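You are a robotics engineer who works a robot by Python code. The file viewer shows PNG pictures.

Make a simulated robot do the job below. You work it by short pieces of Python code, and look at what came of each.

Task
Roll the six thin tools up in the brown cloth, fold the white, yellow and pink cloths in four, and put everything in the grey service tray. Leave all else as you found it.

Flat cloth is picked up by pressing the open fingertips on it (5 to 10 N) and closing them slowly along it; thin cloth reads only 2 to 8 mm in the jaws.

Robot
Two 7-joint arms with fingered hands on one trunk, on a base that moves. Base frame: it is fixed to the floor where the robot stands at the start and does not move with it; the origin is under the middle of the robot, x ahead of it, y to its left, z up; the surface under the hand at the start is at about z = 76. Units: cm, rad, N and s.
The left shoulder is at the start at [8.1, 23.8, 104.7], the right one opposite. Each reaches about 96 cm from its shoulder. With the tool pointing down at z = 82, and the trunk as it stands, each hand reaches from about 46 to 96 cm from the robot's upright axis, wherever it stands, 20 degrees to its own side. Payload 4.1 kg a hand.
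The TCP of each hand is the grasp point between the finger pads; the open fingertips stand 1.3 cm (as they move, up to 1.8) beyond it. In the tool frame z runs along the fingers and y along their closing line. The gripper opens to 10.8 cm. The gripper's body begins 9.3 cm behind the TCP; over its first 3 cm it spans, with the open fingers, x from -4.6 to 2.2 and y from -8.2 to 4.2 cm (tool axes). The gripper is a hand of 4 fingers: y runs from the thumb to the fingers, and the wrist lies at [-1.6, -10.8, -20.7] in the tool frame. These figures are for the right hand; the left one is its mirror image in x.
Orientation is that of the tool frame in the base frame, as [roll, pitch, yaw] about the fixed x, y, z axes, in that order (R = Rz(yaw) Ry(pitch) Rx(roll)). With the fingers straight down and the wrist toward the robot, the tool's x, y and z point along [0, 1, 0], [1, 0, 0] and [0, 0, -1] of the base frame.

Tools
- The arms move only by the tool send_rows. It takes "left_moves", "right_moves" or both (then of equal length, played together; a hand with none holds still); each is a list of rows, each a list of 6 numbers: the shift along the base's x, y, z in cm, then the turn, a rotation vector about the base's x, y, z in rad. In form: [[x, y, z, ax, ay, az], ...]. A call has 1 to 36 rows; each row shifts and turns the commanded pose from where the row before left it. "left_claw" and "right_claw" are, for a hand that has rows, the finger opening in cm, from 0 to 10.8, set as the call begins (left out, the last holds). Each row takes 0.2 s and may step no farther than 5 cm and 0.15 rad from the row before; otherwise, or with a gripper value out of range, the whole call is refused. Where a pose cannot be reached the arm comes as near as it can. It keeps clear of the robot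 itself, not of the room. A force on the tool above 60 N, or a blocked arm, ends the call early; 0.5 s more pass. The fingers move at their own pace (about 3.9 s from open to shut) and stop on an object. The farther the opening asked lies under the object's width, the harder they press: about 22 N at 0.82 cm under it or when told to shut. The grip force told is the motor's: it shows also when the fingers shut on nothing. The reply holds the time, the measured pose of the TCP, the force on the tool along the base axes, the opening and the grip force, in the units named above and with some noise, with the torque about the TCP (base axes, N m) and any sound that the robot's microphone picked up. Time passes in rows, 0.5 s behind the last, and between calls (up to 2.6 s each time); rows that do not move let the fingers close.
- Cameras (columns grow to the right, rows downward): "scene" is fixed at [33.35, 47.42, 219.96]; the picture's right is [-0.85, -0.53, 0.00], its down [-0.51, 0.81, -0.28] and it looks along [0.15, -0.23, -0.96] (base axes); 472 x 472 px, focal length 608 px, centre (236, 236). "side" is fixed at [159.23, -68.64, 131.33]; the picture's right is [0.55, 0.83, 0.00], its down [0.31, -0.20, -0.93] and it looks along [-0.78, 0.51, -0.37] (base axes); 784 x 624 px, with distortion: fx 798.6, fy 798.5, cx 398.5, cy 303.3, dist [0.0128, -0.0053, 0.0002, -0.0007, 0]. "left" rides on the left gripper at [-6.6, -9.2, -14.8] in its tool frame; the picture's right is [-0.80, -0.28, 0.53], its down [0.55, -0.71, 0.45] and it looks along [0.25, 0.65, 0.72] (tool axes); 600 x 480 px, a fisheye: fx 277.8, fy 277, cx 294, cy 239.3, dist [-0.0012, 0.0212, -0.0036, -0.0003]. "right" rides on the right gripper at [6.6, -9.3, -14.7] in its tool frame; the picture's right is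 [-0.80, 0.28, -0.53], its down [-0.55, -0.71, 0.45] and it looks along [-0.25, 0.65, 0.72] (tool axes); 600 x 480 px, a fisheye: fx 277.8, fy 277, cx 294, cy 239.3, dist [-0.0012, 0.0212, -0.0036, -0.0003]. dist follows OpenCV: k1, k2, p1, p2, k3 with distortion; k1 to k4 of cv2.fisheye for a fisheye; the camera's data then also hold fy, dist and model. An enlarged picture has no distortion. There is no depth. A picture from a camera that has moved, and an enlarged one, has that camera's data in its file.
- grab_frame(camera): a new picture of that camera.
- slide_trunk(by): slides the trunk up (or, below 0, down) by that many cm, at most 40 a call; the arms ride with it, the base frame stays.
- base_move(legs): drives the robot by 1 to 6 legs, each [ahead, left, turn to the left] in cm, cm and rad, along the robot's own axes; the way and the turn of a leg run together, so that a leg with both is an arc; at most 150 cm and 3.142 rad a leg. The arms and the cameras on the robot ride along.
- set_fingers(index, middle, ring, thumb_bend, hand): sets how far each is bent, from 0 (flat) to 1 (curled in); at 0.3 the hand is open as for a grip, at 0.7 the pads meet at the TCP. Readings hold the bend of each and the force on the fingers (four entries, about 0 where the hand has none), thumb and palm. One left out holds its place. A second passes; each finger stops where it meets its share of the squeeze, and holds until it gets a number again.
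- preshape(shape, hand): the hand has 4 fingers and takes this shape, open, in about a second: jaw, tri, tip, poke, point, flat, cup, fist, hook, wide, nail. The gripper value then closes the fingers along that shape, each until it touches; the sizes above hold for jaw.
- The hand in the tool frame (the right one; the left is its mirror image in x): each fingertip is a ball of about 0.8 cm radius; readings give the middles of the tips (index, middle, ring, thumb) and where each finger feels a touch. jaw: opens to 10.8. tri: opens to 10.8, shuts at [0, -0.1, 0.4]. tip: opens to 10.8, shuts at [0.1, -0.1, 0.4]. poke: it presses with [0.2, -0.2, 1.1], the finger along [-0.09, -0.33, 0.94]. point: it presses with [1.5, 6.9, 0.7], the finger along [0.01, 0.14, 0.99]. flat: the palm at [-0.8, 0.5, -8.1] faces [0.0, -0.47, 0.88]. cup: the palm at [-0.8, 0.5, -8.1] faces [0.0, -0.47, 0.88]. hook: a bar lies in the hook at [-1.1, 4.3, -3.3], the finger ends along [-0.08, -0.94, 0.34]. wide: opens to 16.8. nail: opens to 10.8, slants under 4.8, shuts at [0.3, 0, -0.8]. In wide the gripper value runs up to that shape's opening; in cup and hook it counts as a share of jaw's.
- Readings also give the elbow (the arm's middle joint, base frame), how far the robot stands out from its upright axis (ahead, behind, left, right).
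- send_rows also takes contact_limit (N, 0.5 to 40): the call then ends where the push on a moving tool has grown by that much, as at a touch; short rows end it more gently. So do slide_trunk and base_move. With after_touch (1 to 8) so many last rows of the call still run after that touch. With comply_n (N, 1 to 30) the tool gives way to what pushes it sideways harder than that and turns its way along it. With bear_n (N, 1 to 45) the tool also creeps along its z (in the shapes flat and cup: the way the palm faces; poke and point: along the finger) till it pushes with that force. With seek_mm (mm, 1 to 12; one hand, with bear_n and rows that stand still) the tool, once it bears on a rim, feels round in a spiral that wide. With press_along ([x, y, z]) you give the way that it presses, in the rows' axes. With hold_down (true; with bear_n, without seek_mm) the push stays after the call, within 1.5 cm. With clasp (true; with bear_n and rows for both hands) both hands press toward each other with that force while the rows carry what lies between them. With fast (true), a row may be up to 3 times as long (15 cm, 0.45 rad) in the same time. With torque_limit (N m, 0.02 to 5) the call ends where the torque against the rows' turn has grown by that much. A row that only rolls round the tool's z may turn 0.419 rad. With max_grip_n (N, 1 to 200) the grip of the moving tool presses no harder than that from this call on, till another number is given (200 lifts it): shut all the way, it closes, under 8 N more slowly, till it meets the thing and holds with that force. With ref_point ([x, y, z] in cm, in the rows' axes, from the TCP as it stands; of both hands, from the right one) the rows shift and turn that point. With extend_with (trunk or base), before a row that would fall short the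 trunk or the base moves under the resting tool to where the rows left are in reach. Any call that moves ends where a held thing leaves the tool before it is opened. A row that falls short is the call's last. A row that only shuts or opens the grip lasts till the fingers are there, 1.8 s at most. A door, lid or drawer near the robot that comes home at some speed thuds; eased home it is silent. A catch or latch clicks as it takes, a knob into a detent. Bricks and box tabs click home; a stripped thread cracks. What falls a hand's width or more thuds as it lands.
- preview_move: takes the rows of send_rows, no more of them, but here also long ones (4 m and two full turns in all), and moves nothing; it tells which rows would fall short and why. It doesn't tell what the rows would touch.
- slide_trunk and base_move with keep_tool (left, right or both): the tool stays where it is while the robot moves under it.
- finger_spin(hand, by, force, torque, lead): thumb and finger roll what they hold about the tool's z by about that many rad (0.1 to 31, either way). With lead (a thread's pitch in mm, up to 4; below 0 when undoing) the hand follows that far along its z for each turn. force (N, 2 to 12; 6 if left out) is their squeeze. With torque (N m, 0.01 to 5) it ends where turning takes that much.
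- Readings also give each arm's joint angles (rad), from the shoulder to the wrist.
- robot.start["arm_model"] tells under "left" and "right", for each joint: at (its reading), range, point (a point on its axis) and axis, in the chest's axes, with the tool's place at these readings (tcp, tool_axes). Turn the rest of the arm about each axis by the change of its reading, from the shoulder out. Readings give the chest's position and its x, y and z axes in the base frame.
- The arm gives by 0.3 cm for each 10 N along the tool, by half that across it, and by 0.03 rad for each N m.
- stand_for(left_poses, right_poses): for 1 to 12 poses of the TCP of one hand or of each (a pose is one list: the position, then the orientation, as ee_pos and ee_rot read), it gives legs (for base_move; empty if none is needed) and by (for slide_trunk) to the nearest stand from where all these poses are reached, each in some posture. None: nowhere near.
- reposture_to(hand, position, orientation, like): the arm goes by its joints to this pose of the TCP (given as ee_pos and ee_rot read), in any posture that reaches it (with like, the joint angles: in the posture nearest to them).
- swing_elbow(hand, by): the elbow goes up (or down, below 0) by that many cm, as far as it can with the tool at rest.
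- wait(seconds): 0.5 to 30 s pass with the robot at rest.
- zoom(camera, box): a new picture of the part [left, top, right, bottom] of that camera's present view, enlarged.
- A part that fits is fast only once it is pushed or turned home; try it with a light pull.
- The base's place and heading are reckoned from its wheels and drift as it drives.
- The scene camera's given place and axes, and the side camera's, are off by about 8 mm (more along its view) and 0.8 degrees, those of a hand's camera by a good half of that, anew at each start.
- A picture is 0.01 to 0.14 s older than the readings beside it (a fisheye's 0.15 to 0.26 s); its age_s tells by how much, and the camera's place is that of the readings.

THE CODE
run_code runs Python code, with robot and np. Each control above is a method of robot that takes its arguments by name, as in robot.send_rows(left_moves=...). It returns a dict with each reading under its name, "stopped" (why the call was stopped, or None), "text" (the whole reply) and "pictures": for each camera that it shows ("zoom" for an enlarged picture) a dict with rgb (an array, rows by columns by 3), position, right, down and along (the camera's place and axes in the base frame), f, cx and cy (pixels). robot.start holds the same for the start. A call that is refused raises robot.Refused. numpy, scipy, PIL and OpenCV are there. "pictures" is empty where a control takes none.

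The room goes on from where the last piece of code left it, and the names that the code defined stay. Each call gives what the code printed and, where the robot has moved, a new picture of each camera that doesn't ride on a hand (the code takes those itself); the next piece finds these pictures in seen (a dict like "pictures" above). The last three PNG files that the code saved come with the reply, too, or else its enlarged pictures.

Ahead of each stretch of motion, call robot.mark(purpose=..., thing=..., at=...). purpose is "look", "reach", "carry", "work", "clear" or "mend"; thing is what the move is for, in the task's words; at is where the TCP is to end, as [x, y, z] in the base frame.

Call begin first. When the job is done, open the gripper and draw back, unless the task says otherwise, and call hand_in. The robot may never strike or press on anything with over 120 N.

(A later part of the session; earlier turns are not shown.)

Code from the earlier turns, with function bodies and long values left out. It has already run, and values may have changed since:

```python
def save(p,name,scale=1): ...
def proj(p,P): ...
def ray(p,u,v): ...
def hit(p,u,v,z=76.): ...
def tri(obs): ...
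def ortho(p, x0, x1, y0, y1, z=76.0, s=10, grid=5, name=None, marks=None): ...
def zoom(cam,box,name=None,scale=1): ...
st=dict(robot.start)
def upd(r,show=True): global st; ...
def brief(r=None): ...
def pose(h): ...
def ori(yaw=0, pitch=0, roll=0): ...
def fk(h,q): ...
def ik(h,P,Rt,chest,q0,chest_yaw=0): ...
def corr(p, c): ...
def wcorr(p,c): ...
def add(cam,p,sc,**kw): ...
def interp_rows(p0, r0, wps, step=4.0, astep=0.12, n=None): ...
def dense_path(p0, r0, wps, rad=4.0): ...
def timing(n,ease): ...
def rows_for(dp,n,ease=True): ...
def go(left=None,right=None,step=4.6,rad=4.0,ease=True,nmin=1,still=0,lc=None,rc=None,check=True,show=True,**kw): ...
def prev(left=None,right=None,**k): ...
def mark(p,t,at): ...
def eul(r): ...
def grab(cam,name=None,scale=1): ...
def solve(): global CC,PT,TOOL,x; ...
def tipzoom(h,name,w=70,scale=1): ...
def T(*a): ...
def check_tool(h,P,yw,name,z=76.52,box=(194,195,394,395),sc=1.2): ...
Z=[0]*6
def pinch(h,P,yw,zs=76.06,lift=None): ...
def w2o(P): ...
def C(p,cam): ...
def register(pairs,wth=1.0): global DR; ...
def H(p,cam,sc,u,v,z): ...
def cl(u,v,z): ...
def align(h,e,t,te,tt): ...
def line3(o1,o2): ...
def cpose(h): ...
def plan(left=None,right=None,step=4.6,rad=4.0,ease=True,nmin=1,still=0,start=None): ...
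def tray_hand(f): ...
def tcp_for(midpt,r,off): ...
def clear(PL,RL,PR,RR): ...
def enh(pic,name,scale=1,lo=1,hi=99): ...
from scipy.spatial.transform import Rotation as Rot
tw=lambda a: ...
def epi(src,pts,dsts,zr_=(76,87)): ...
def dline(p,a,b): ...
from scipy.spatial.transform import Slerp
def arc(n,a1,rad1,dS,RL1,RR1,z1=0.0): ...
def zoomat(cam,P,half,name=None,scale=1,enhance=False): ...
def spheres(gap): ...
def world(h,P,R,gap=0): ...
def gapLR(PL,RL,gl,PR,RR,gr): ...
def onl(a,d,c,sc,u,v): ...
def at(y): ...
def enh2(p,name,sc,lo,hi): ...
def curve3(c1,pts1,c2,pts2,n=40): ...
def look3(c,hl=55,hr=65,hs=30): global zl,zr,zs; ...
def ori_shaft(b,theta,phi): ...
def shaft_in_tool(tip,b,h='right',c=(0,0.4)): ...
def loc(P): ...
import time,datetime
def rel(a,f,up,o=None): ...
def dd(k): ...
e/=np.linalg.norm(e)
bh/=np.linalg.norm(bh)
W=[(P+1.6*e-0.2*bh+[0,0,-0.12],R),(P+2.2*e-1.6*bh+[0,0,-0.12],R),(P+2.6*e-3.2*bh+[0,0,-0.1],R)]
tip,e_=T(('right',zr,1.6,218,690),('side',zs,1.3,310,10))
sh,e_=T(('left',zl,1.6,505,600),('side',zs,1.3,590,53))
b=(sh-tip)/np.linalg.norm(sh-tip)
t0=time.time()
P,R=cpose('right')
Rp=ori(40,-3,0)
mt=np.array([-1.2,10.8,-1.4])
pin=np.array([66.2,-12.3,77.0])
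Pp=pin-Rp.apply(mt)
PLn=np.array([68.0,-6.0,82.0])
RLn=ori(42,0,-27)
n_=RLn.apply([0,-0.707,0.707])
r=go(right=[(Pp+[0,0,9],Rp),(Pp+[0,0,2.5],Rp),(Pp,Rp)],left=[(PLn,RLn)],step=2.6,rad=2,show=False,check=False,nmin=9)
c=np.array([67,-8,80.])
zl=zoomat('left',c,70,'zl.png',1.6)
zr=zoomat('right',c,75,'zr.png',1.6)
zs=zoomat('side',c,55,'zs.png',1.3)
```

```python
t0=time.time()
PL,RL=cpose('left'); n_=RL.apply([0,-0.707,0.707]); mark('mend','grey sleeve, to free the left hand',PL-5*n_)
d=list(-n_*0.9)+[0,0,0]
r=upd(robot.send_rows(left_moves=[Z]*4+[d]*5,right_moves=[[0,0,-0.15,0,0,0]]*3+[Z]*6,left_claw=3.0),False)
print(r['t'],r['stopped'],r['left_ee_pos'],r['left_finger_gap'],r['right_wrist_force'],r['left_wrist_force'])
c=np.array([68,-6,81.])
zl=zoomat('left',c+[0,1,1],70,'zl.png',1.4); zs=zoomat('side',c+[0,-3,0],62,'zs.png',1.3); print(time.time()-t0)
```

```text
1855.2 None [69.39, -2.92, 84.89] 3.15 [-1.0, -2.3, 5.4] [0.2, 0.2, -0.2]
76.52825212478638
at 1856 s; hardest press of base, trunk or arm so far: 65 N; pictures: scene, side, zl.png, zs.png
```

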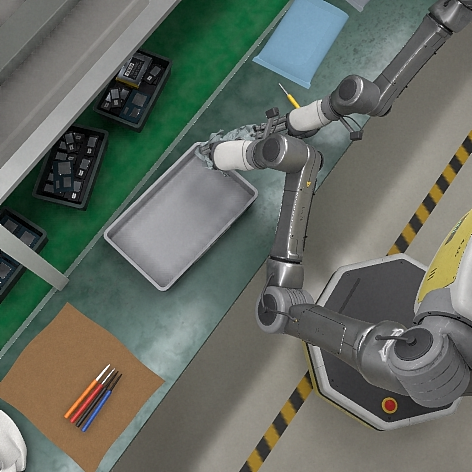

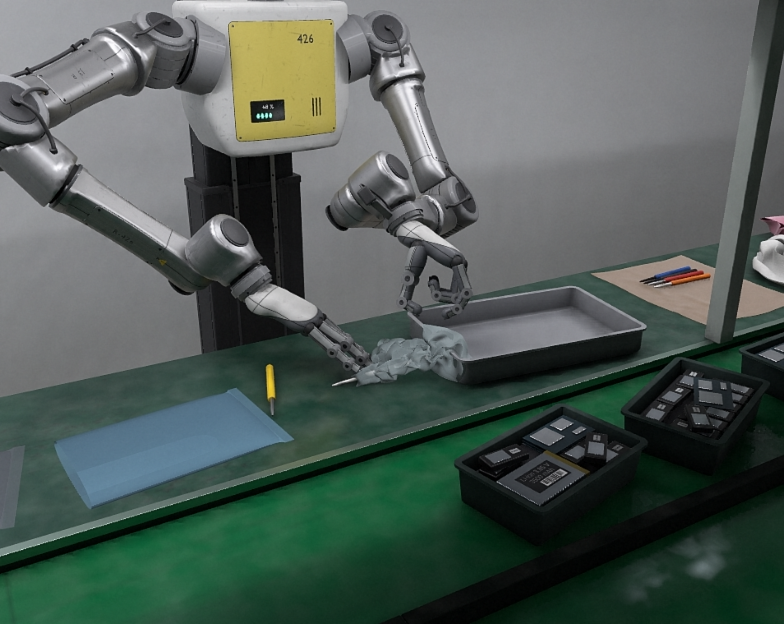

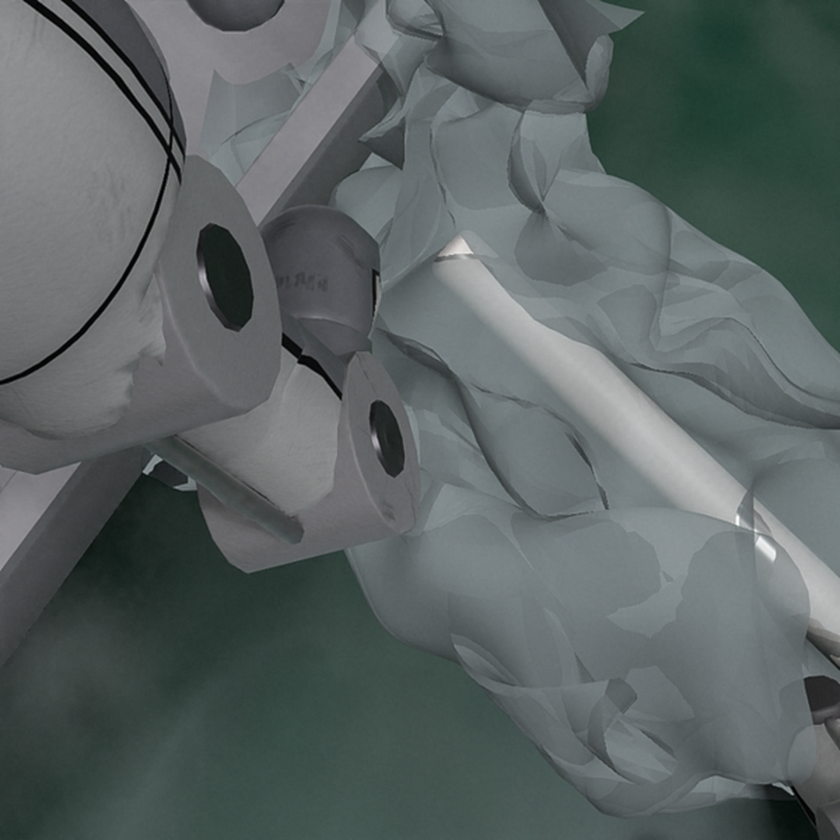

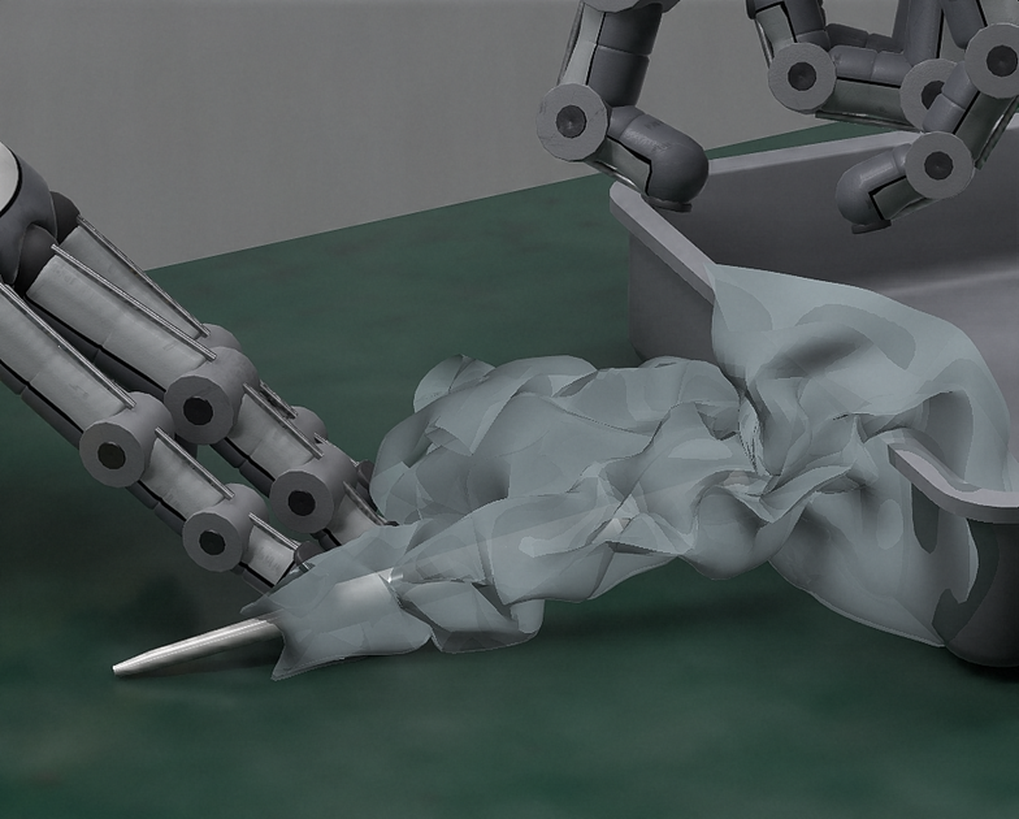

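```python
t0=time.time()
tip=H(zs,'side',1.3,113,670,76.28); print('tip',tip)
a_,d_=line3(('left',zl,1.4,(455,255),(820,590)),('side',zs,1.3,(113,670),(390,583)))
if d_[1]<0: d_=-d_
tip=onl(a_,d_,C(zs,'side'),1.3,113,670); b=d_; print(tip,b,tip+15*b)
yw=np.degrees(np.arctan2(-b[0],b[1])); print(yw)
bh=np.array([b[0],b[1],0]); bh/=np.linalg.norm(bh); e=np.array([bh[1],-bh[0],0])
RLp=ori(yw-8,-3,0); it=np.array([-1.5,9.6,-1.7]); pinL=tip+5.2*bh-1.6*e; pinL[2]=77.0; PLp=pinL-RLp.apply(it)
RRp=ori(yw,0,14); PRp=tip+1.1*bh; PRp[2]=76.2
print(PLp,PRp,gapLR(PLp,RLp,8,PRp,RRp,2))
mark('mend','silver thin tool caught in the sleeve',PRp)
P,R=cpose('right'); PL,RL=cpose('left')
r=go(right=[(P+[0,-0.5,4],R),(PRp+[-2,-4,9],RRp)],left=[(PL+[-2,1,4],RL),(PLp+[0,3,14],RLp)],step=4.6,show=False,ease=False)
r=upd(robot.preshape(shape='nail',hand='right'),False)
r=upd(robot.preshape(shape='flat',hand='left'),False); print(r['t'],r['left_fingertips'],r['left_bend'])
r=go(right=[(PRp+[0,-1.2,5],RRp)],left=[(PLp+[0,0,8],RLp)],step=1.2,nmin=9,rc=2.0,show=False,check=False); print(r['t'],r['right_finger_gap'])
c=tip+4*b
zl=zoomat('left',c,70,'zl.png',1.6); zr=zoomat('right',c,70,'zr.png',1.6); zs=zoomat('side',c,50,'zs.png',1.3); print(time.time()-t0)
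```

```text
tip [ 66.15109765 -18.26595361  76.28      ]
plane angle 79.0
[ 66.39726907 -18.39339924  76.42515763] [0.2990764  0.93014427 0.21303741] [70.88341505 -4.44123514 79.62071878]
-17.82455296906829
[58.56989363 -7.46561104 74.79990461] [ 66.73398269 -17.34620111  76.2       ] (2.6, 12, 15)
1860.1 [[-1.11, 9.78, -2.0], [1.16, 10.96, -1.5], [3.46, 10.17, -2.15], [-1.25, 4.99, -2.72]] [0.06, 0.04, 0.03, 0.31]
1862.5 2.15
44.36663579940796
at 1862 s; hardest press of base, trunk or arm so far: 65 N; pictures: scene, side, zl.png, zr.png, zs.png
```

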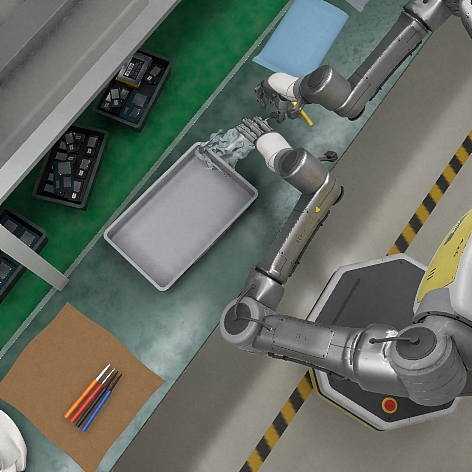

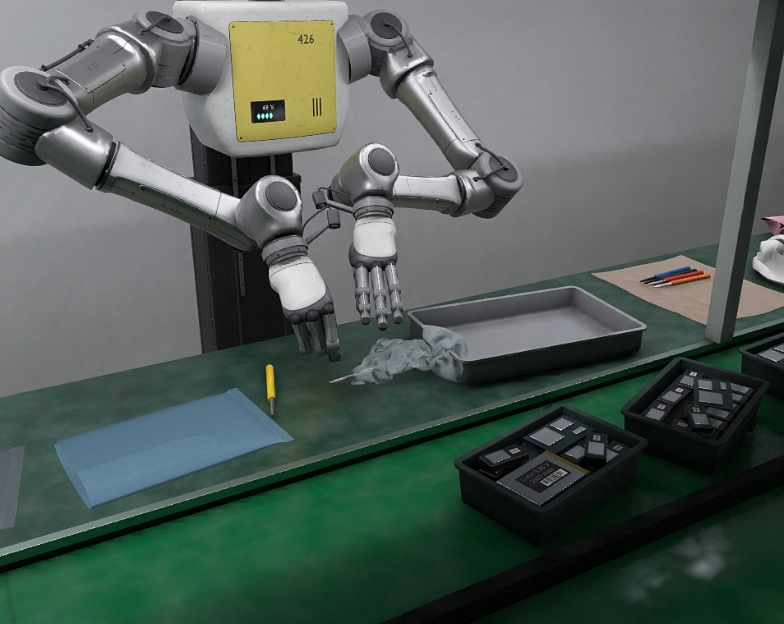

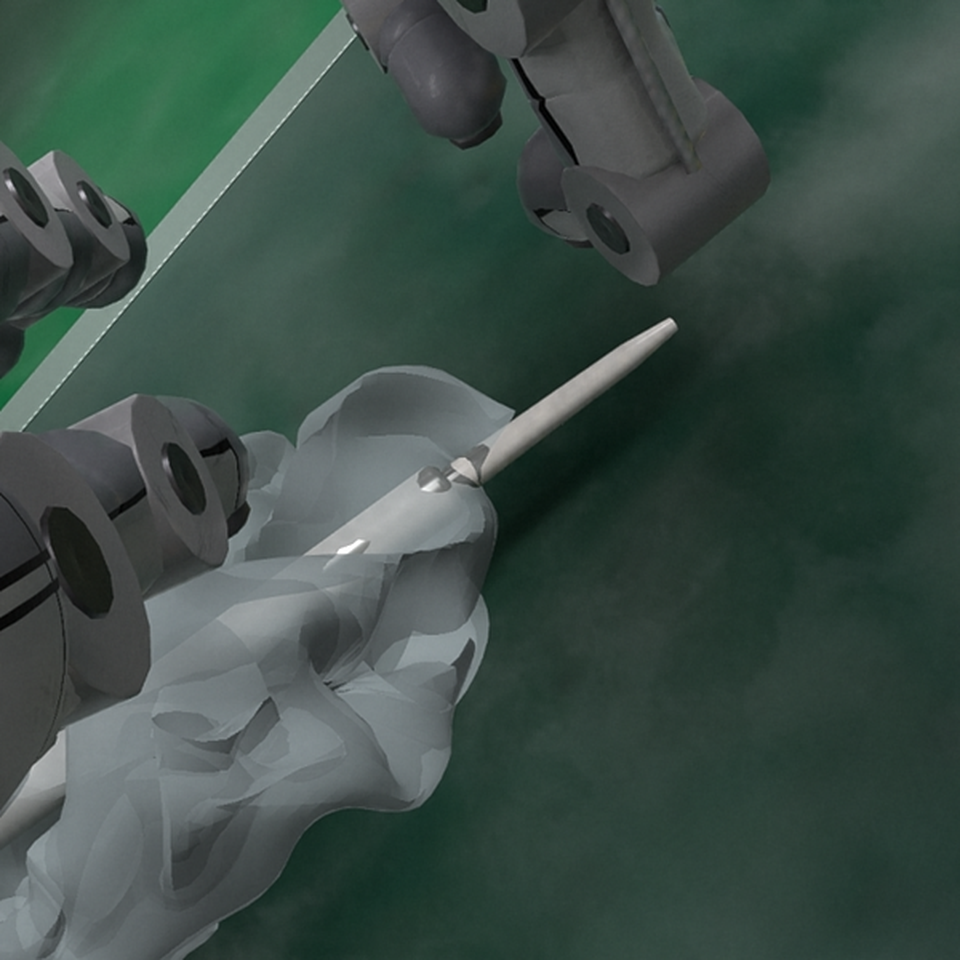

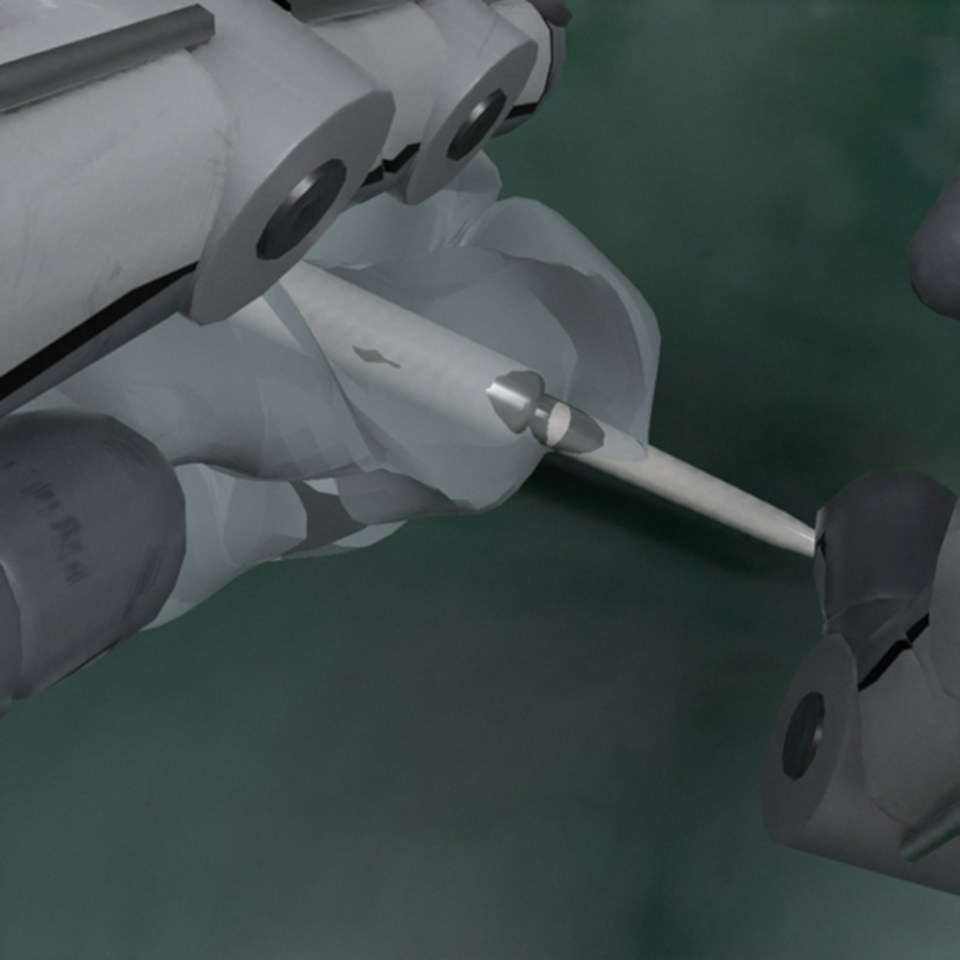

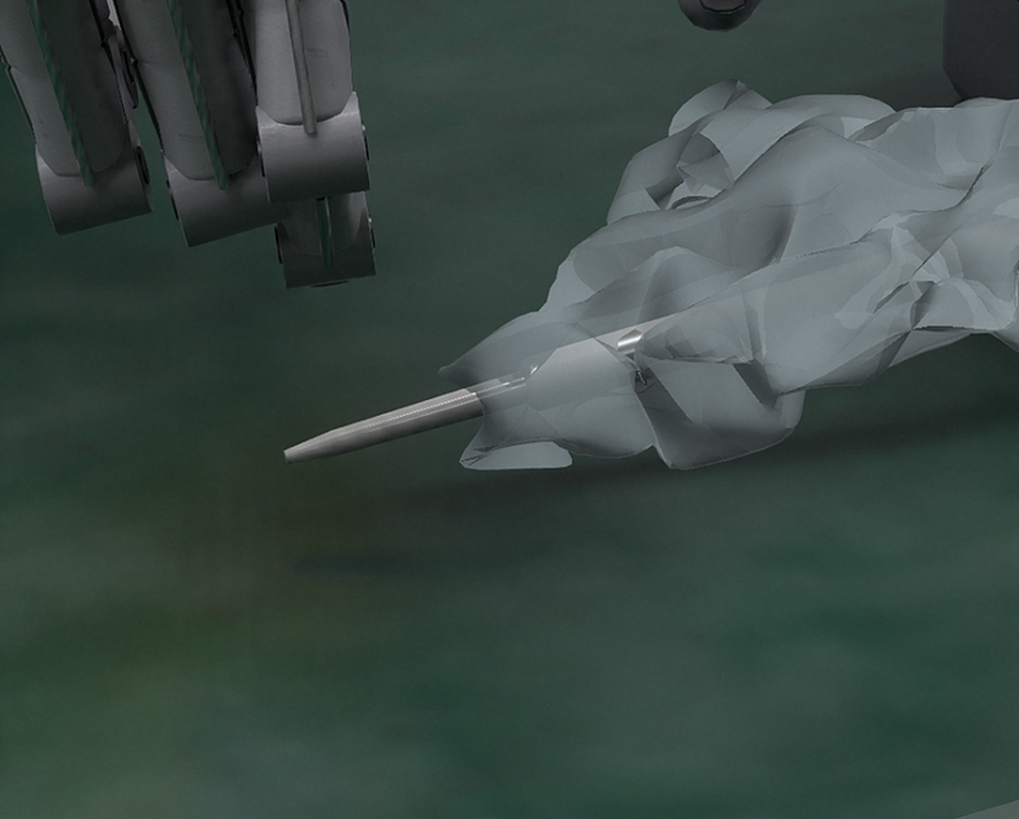

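```python
tip,e_=T(('left',zl,1.6,674,323),('side',zs,1.3,287,456)); print(tip,e_)
sh,e_=T(('left',zl,1.6,445,480),('right',zr,1.6,535,405),('side',zs,1.3,535,378)); print(sh,e_)
b=(sh-tip)/np.linalg.norm(sh-tip); print(b,np.linalg.norm(sh-tip),tip+15*b)
e=np.cross(b,[0,0,1.]); e/=np.linalg.norm(e); u=np.cross(e,b)
for nm,obs in dict(tab=[('left',zl,1.6,514,415),('right',zr,1.6,647,458),('side',zs,1.3,440,373)],lidN=[('left',zl,1.6,494,530),('right',zr,1.6,490,508)],kink=[('left',zl,1.6,400,552),('right',zr,1.6,392,470)],dark=[('left',zl,1.6,465,655),('right',zr,1.6,325,515)],far=[('right',zr,1.6,660,345),('side',zs,1.3,462,463)]).items():
    X,e_=T(*obs); d=X-sh; print(nm,X,e_,'rel',np.round([d@b,d@e,d@u],2))
enh2(zl,'zl.png',2,20,170); enh2(zr,'zr.png',2,20,170)
```

```text
[ 66.53 -18.84  77.07] [0.05 0.05]
[ 67.68 -14.49  77.92] [0.09 0.04 0.13]
[0.25114499 0.94998321 0.1856289 ] 4.5790282811967895 [70.29717481 -4.5902518  79.85443356]
tab [ 67.04 -15.96  78.16] [0.02 0.02 0.02] rel [-1.51 -0.24  0.53]
lidN [ 66.36 -14.24  77.6 ] [0.04 0.04] rel [-0.15 -1.34 -0.3 ]
kink [ 66.06 -12.94  79.17] [0.04 0.04] rel [ 1.3  -1.96  1.03]
dark [ 66.49 -12.4   76.28] [0.14 0.14] rel [ 1.38 -1.68 -1.93]
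far [ 68.97 -16.31  77.35] [0.24 0.24] rel [-1.51  1.71 -0.29]
at 1862 s; hardest press of base, trunk or arm so far: 65 N; pictures: zl.png, zr.png
```

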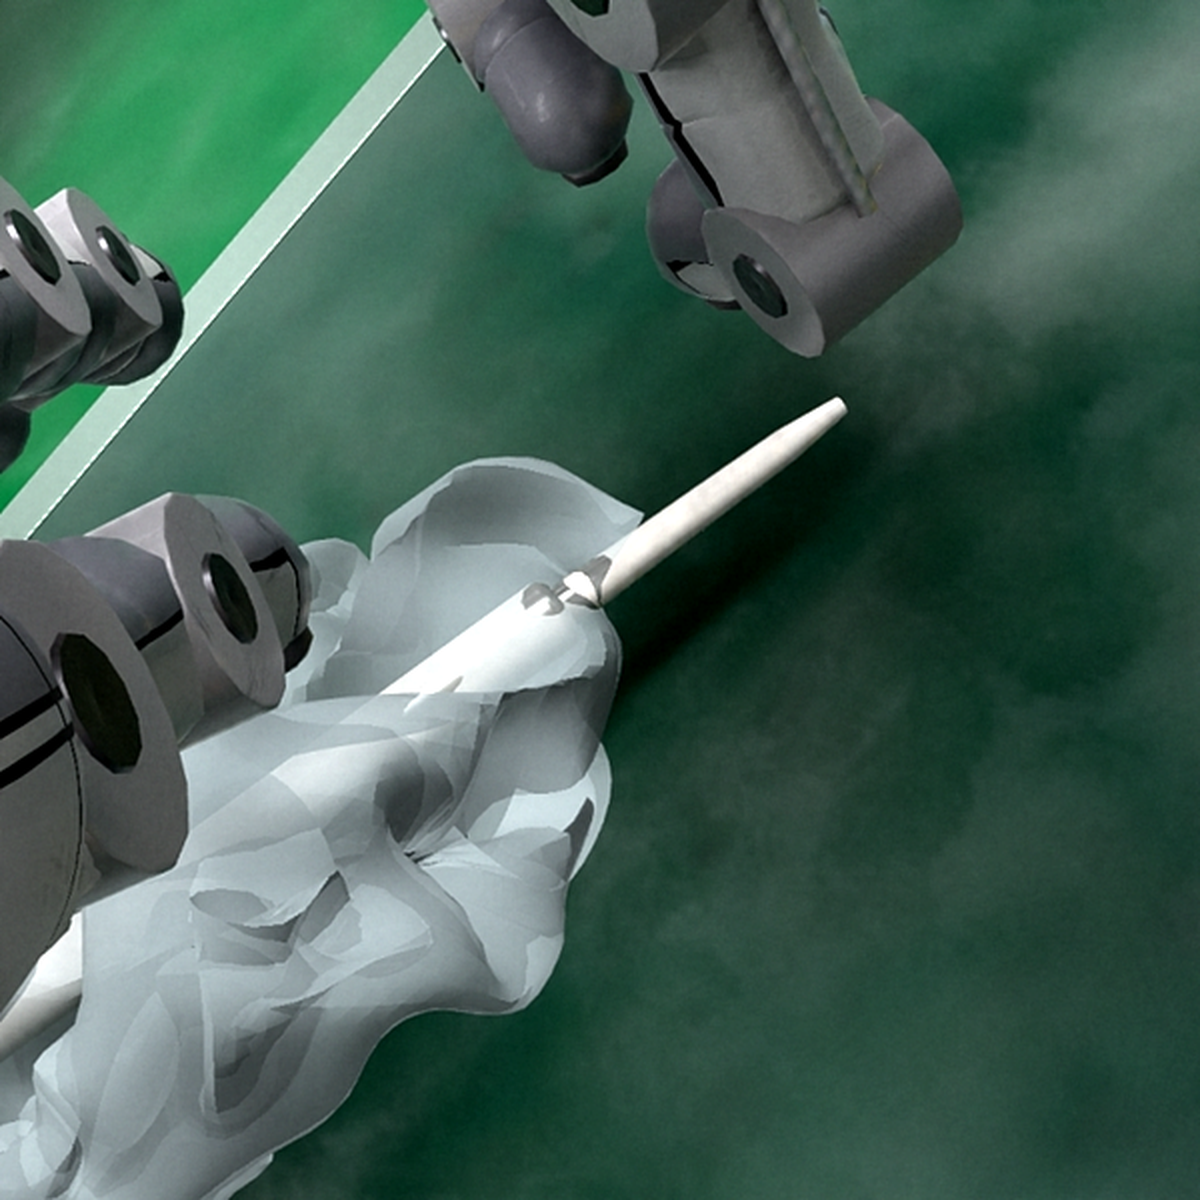

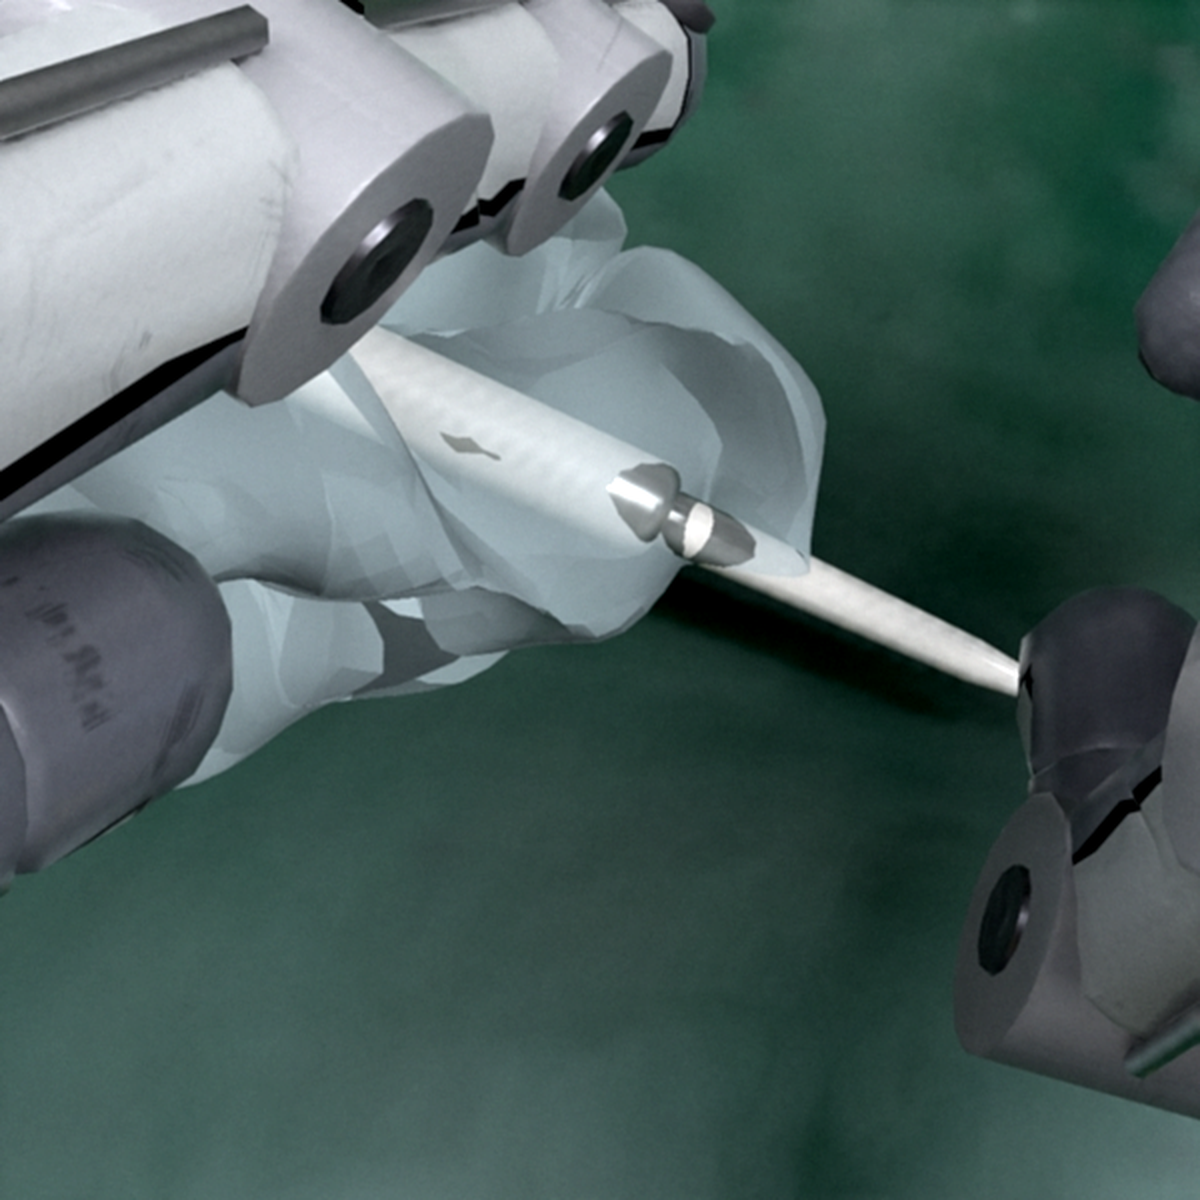

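```python
t0=time.time()
r=upd(robot.set_fingers(index=0.2,hand='left'),False); it=np.array(r['left_fingertips'][0]); print(r['left_fingertips'])
yw=np.degrees(np.arctan2(-b[0],b[1])); bh=np.array([b[0],b[1],0]); bh/=np.linalg.norm(bh); e=np.array([bh[1],-bh[0],0])
RLp=ori(yw-12,-10,0); pinL=sh+1.4*bh-0.08*e; pinL[2]=78.85; PLp=pinL-RLp.apply(it)
print([ (PLp+RLp.apply(t)).round(1) for t in r['left_fingertips']])
RRp=ori(yw,0,12); G=tip+1.25*bh; G[2]=76.45; PRp=G-RRp.apply([0.25,0.1,-0.25]); print(PRp,gapLR(PLp,RLp,8,PRp,RRp,2))
r=go(left=[(PLp+[0,0,3.5],RLp),(PLp,RLp)],right=[(PRp+[0,0,2.5],RRp),(PRp,RRp)],step=1.6,rad=1.5,show=False,check=False,still=1)
print(r['t'],r['right_ee_pos'],r['right_wrist_force'],r['right_finger forces'],r['left_wrist_force'],r['left_finger forces'])
c=tip+3*b
zl=zoomat('left',c,55,'zl.png',1.6); zr=zoomat('right',c,55,'zr.png',1.6); zs=zoomat('side',c,40,'zs.png',1.3); print(time.time()-t0)
```

```text
[[-1.09, 8.14, -0.6], [1.22, 11.55, -2.11], [3.44, 10.51, -2.59], [-1.35, 5.04, -2.69]]
[array([ 68. , -13.1,  78.8]), array([ 71.8, -12.5,  80.9]), array([ 71.8, -10. ,  81.2]), array([ 64.8, -11.8,  80.4])]
[ 66.70358969 -17.79212208  76.15348518] (1.3, 12, 15)
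1865.4 [66.69, -17.79, 76.14] [1.3, -1.8, -0.2] [0.0, 0.0, 0.1, 0.0, 0.0, 0.0] [0.0, -0.2, 3.4] [0.1, 0.0, 0.1, 0.1, 0.0, 0.1]
53.04954552650452
at 1867 s; hardest press of base, trunk or arm so far: 65 N; pictures: scene, side, zl.png, zr.png, zs.png
```

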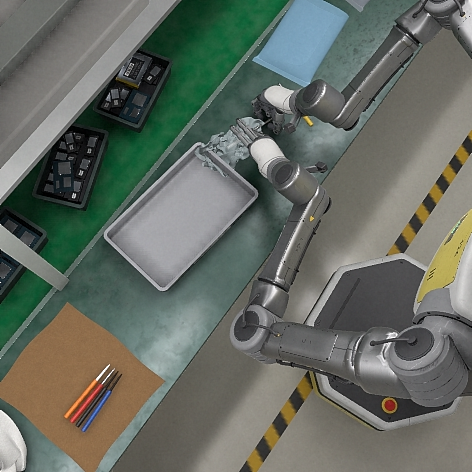

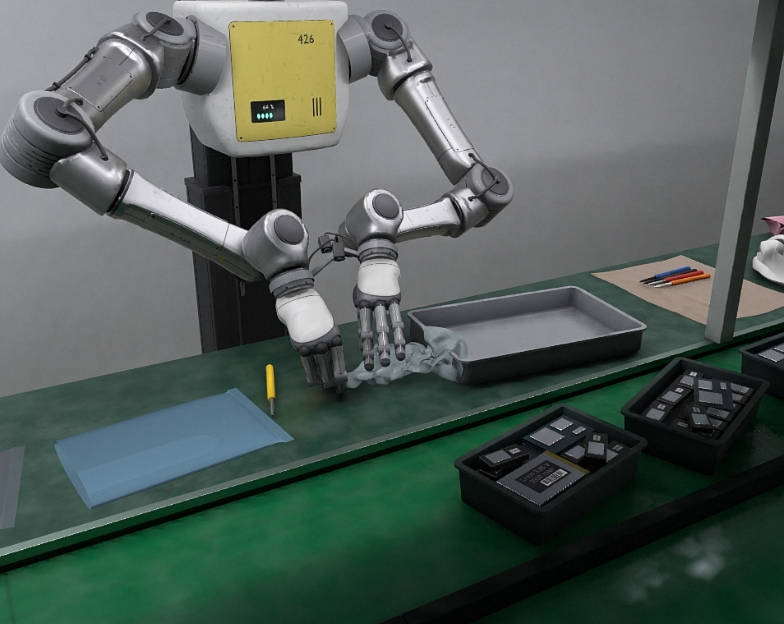

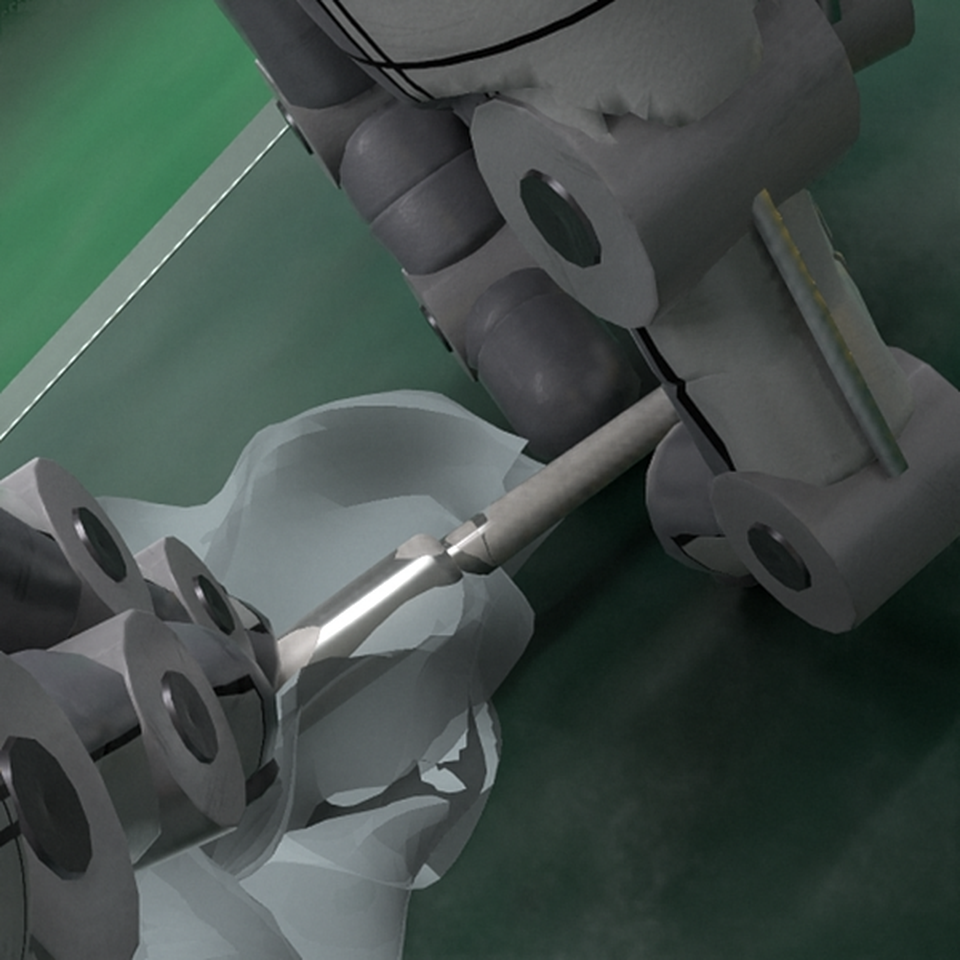

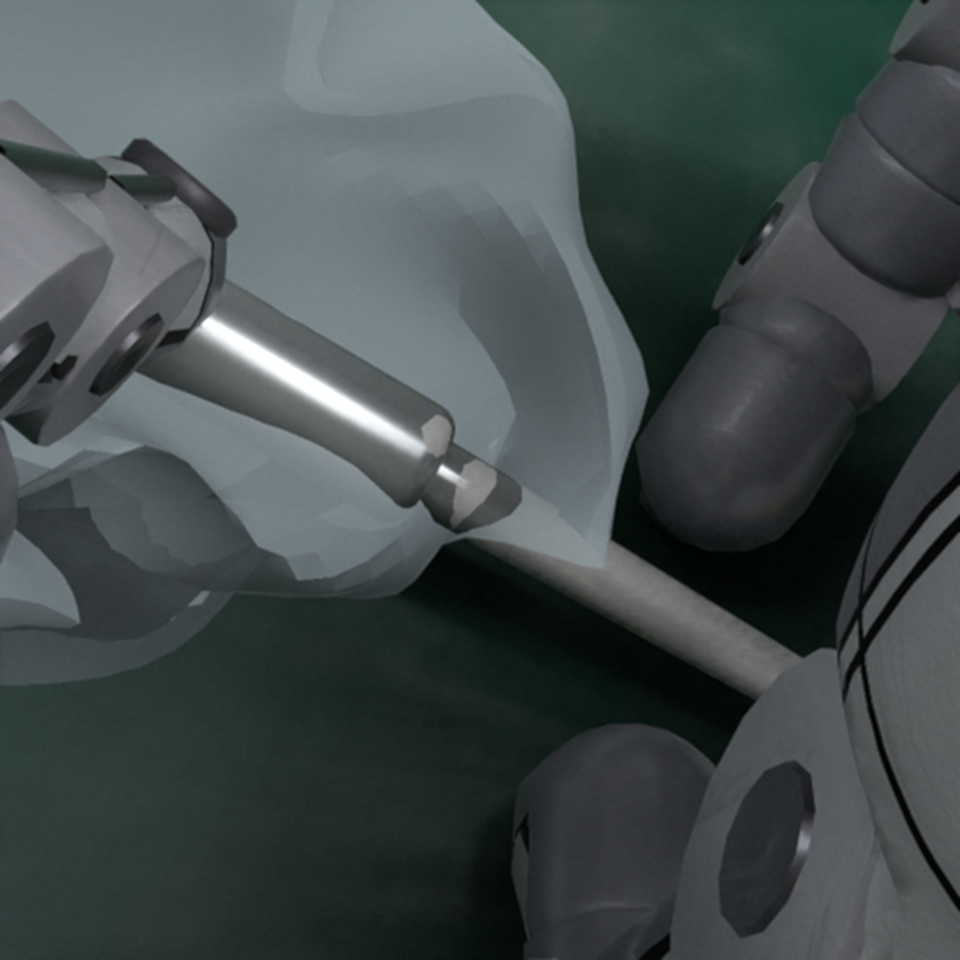

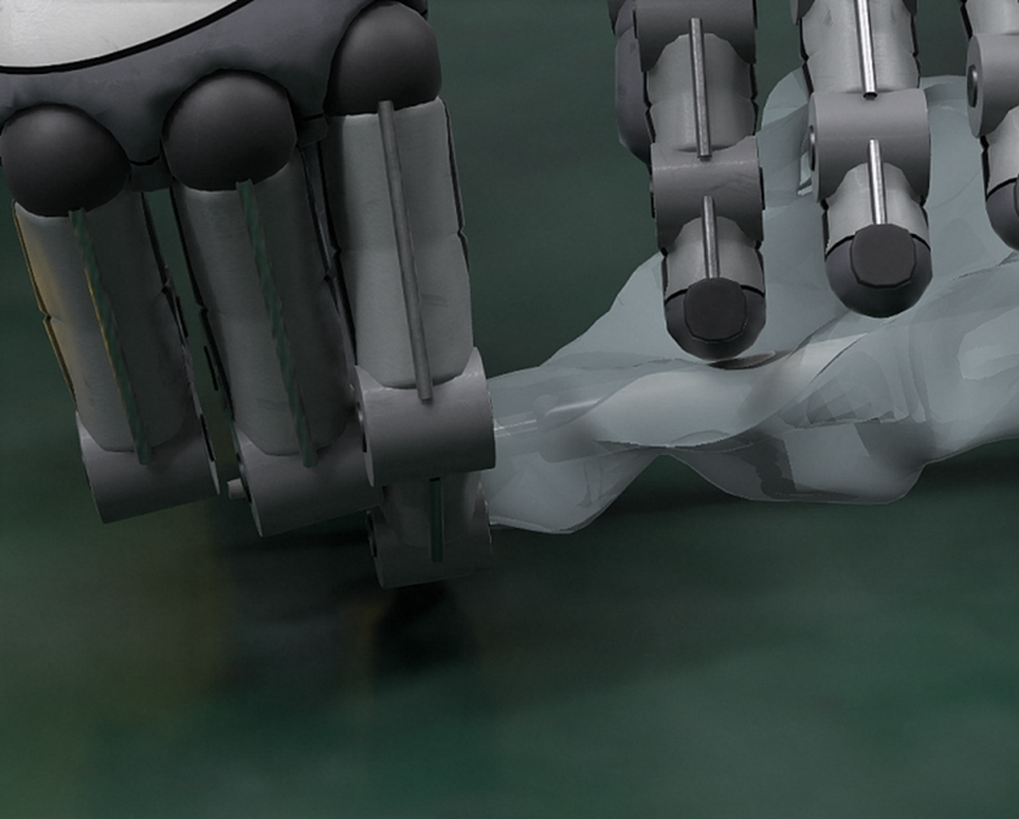

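```python
sh,e_=T(('left',zl,1.6,441,560),('right',zr,1.6,433,472),('side',zs,1.3,545,420)); print(sh,e_)
a_,d_=line3(('right',zr,1.6,(433,472),(790,682)),('side',zs,1.3,(230,489),(545,421)))
if d_[1]<0: d_=-d_
tip=onl(a_,d_,C(zs,'side'),1.3,230,489); b=d_; print(tip,b,tip+4.6*b,tip+15*b)
shaft_in_tool(tip,b,'right',(0.25,-0.25))
print(T(('left',zl,1.6,640,422),('right',zr,1.6,700,630)))
print(st['right_fingertips'])
```

```text
[ 67.33 -15.47  77.45] [0.12 0.13 0.02]
plane angle 85.0
[ 66.01047098 -19.8686716   76.95179989] [0.28684827 0.9526503  0.10087356] [ 67.32997302 -15.48648022  77.41581825] [70.31319504 -5.57891709 78.46490323]
station 2.31 centre [ 0.34 -0.04 -1.  ] perp 0.75 bt [0.99 0.03 0.11]
(array([ 66.6 , -17.81,  77.19]), array([0.07, 0.07]))
[[0.13, 1.81, -0.8], [-1.02, -0.35, -5.12], [-2.7, -0.72, -5.89], [0.14, -1.81, -0.95]]
at 1867 s; hardest press of base, trunk or arm so far: 65 N; pictures: none, as the robot has not moved
```

```python
t0=time.time()
P,R=cpose('right'); d=R.apply([0.09,-0.04,-0.76])-0.45*b
r=upd(robot.send_rows(right_moves=[list(d*0.6)+[0,0,0],list(d*0.4)+[0,0,0],Z]),False)
r=upd(robot.send_rows(right_moves=[Z]*2,right_claw=0,max_grip_n=25),False)
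print(r['t'],r['right_finger_gap'],r['right_finger forces'],r['right_fingertips'],r['left_wrist_force'])
ff=r['right_finger forces']
if ff[0]>3 and ff[4]>3:
    for i in range(2):
        dv=list(-0.4*bh+0.05*e)+[0,0,0]
        r=upd(robot.send_rows(right_moves=[dv]*5,left_moves=[[0,0,-0.15 if i==0 else 0,0,0,0]]*3+[Z]*2),False)
        print(r['t'],r['stopped'],r['right_ee_pos'],r['right_finger forces'],r['right_wrist_force'],r['left_wrist_force'])
        if r['stopped'] or r['right_finger forces'][0]<2: break
c=pose('right')[0]+[0.8,3.5,0.3]
zl=zoomat('left',c,65,'zl.png',1.6); zr=zoomat('right',c,65,'zr.png',1.6); zs=zoomat('side',c,45,'zs.png',1.3); print(time.time()-t0)
```

```text
1871.9 0.0 [19.1, 0.1, 0.0, 0.0, 18.9, 0.0] [[0.31, 0.59, -0.68], [-0.86, -0.4, -5.45], [-2.67, -0.64, -6.3], [0.24, -0.78, -0.9]] [-0.2, 0.3, 3.0]
1873.4 None [66.23, -20.17, 76.91] [19.7, 0.0, 0.0, 0.0, 20.3, 0.0] [3.1, 3.3, -0.2] [-0.4, -1.9, 5.2]
1874.9 None [66.0, -21.89, 76.98] [19.6, 0.0, 0.0, 0.0, 21.2, 0.0] [2.7, 8.4, 0.6] [0.2, -5.7, 4.0]
198.9582552909851
at 1876 s; hardest press of base, trunk or arm so far: 65 N; pictures: scene, side, zl.png, zr.png, zs.png
```

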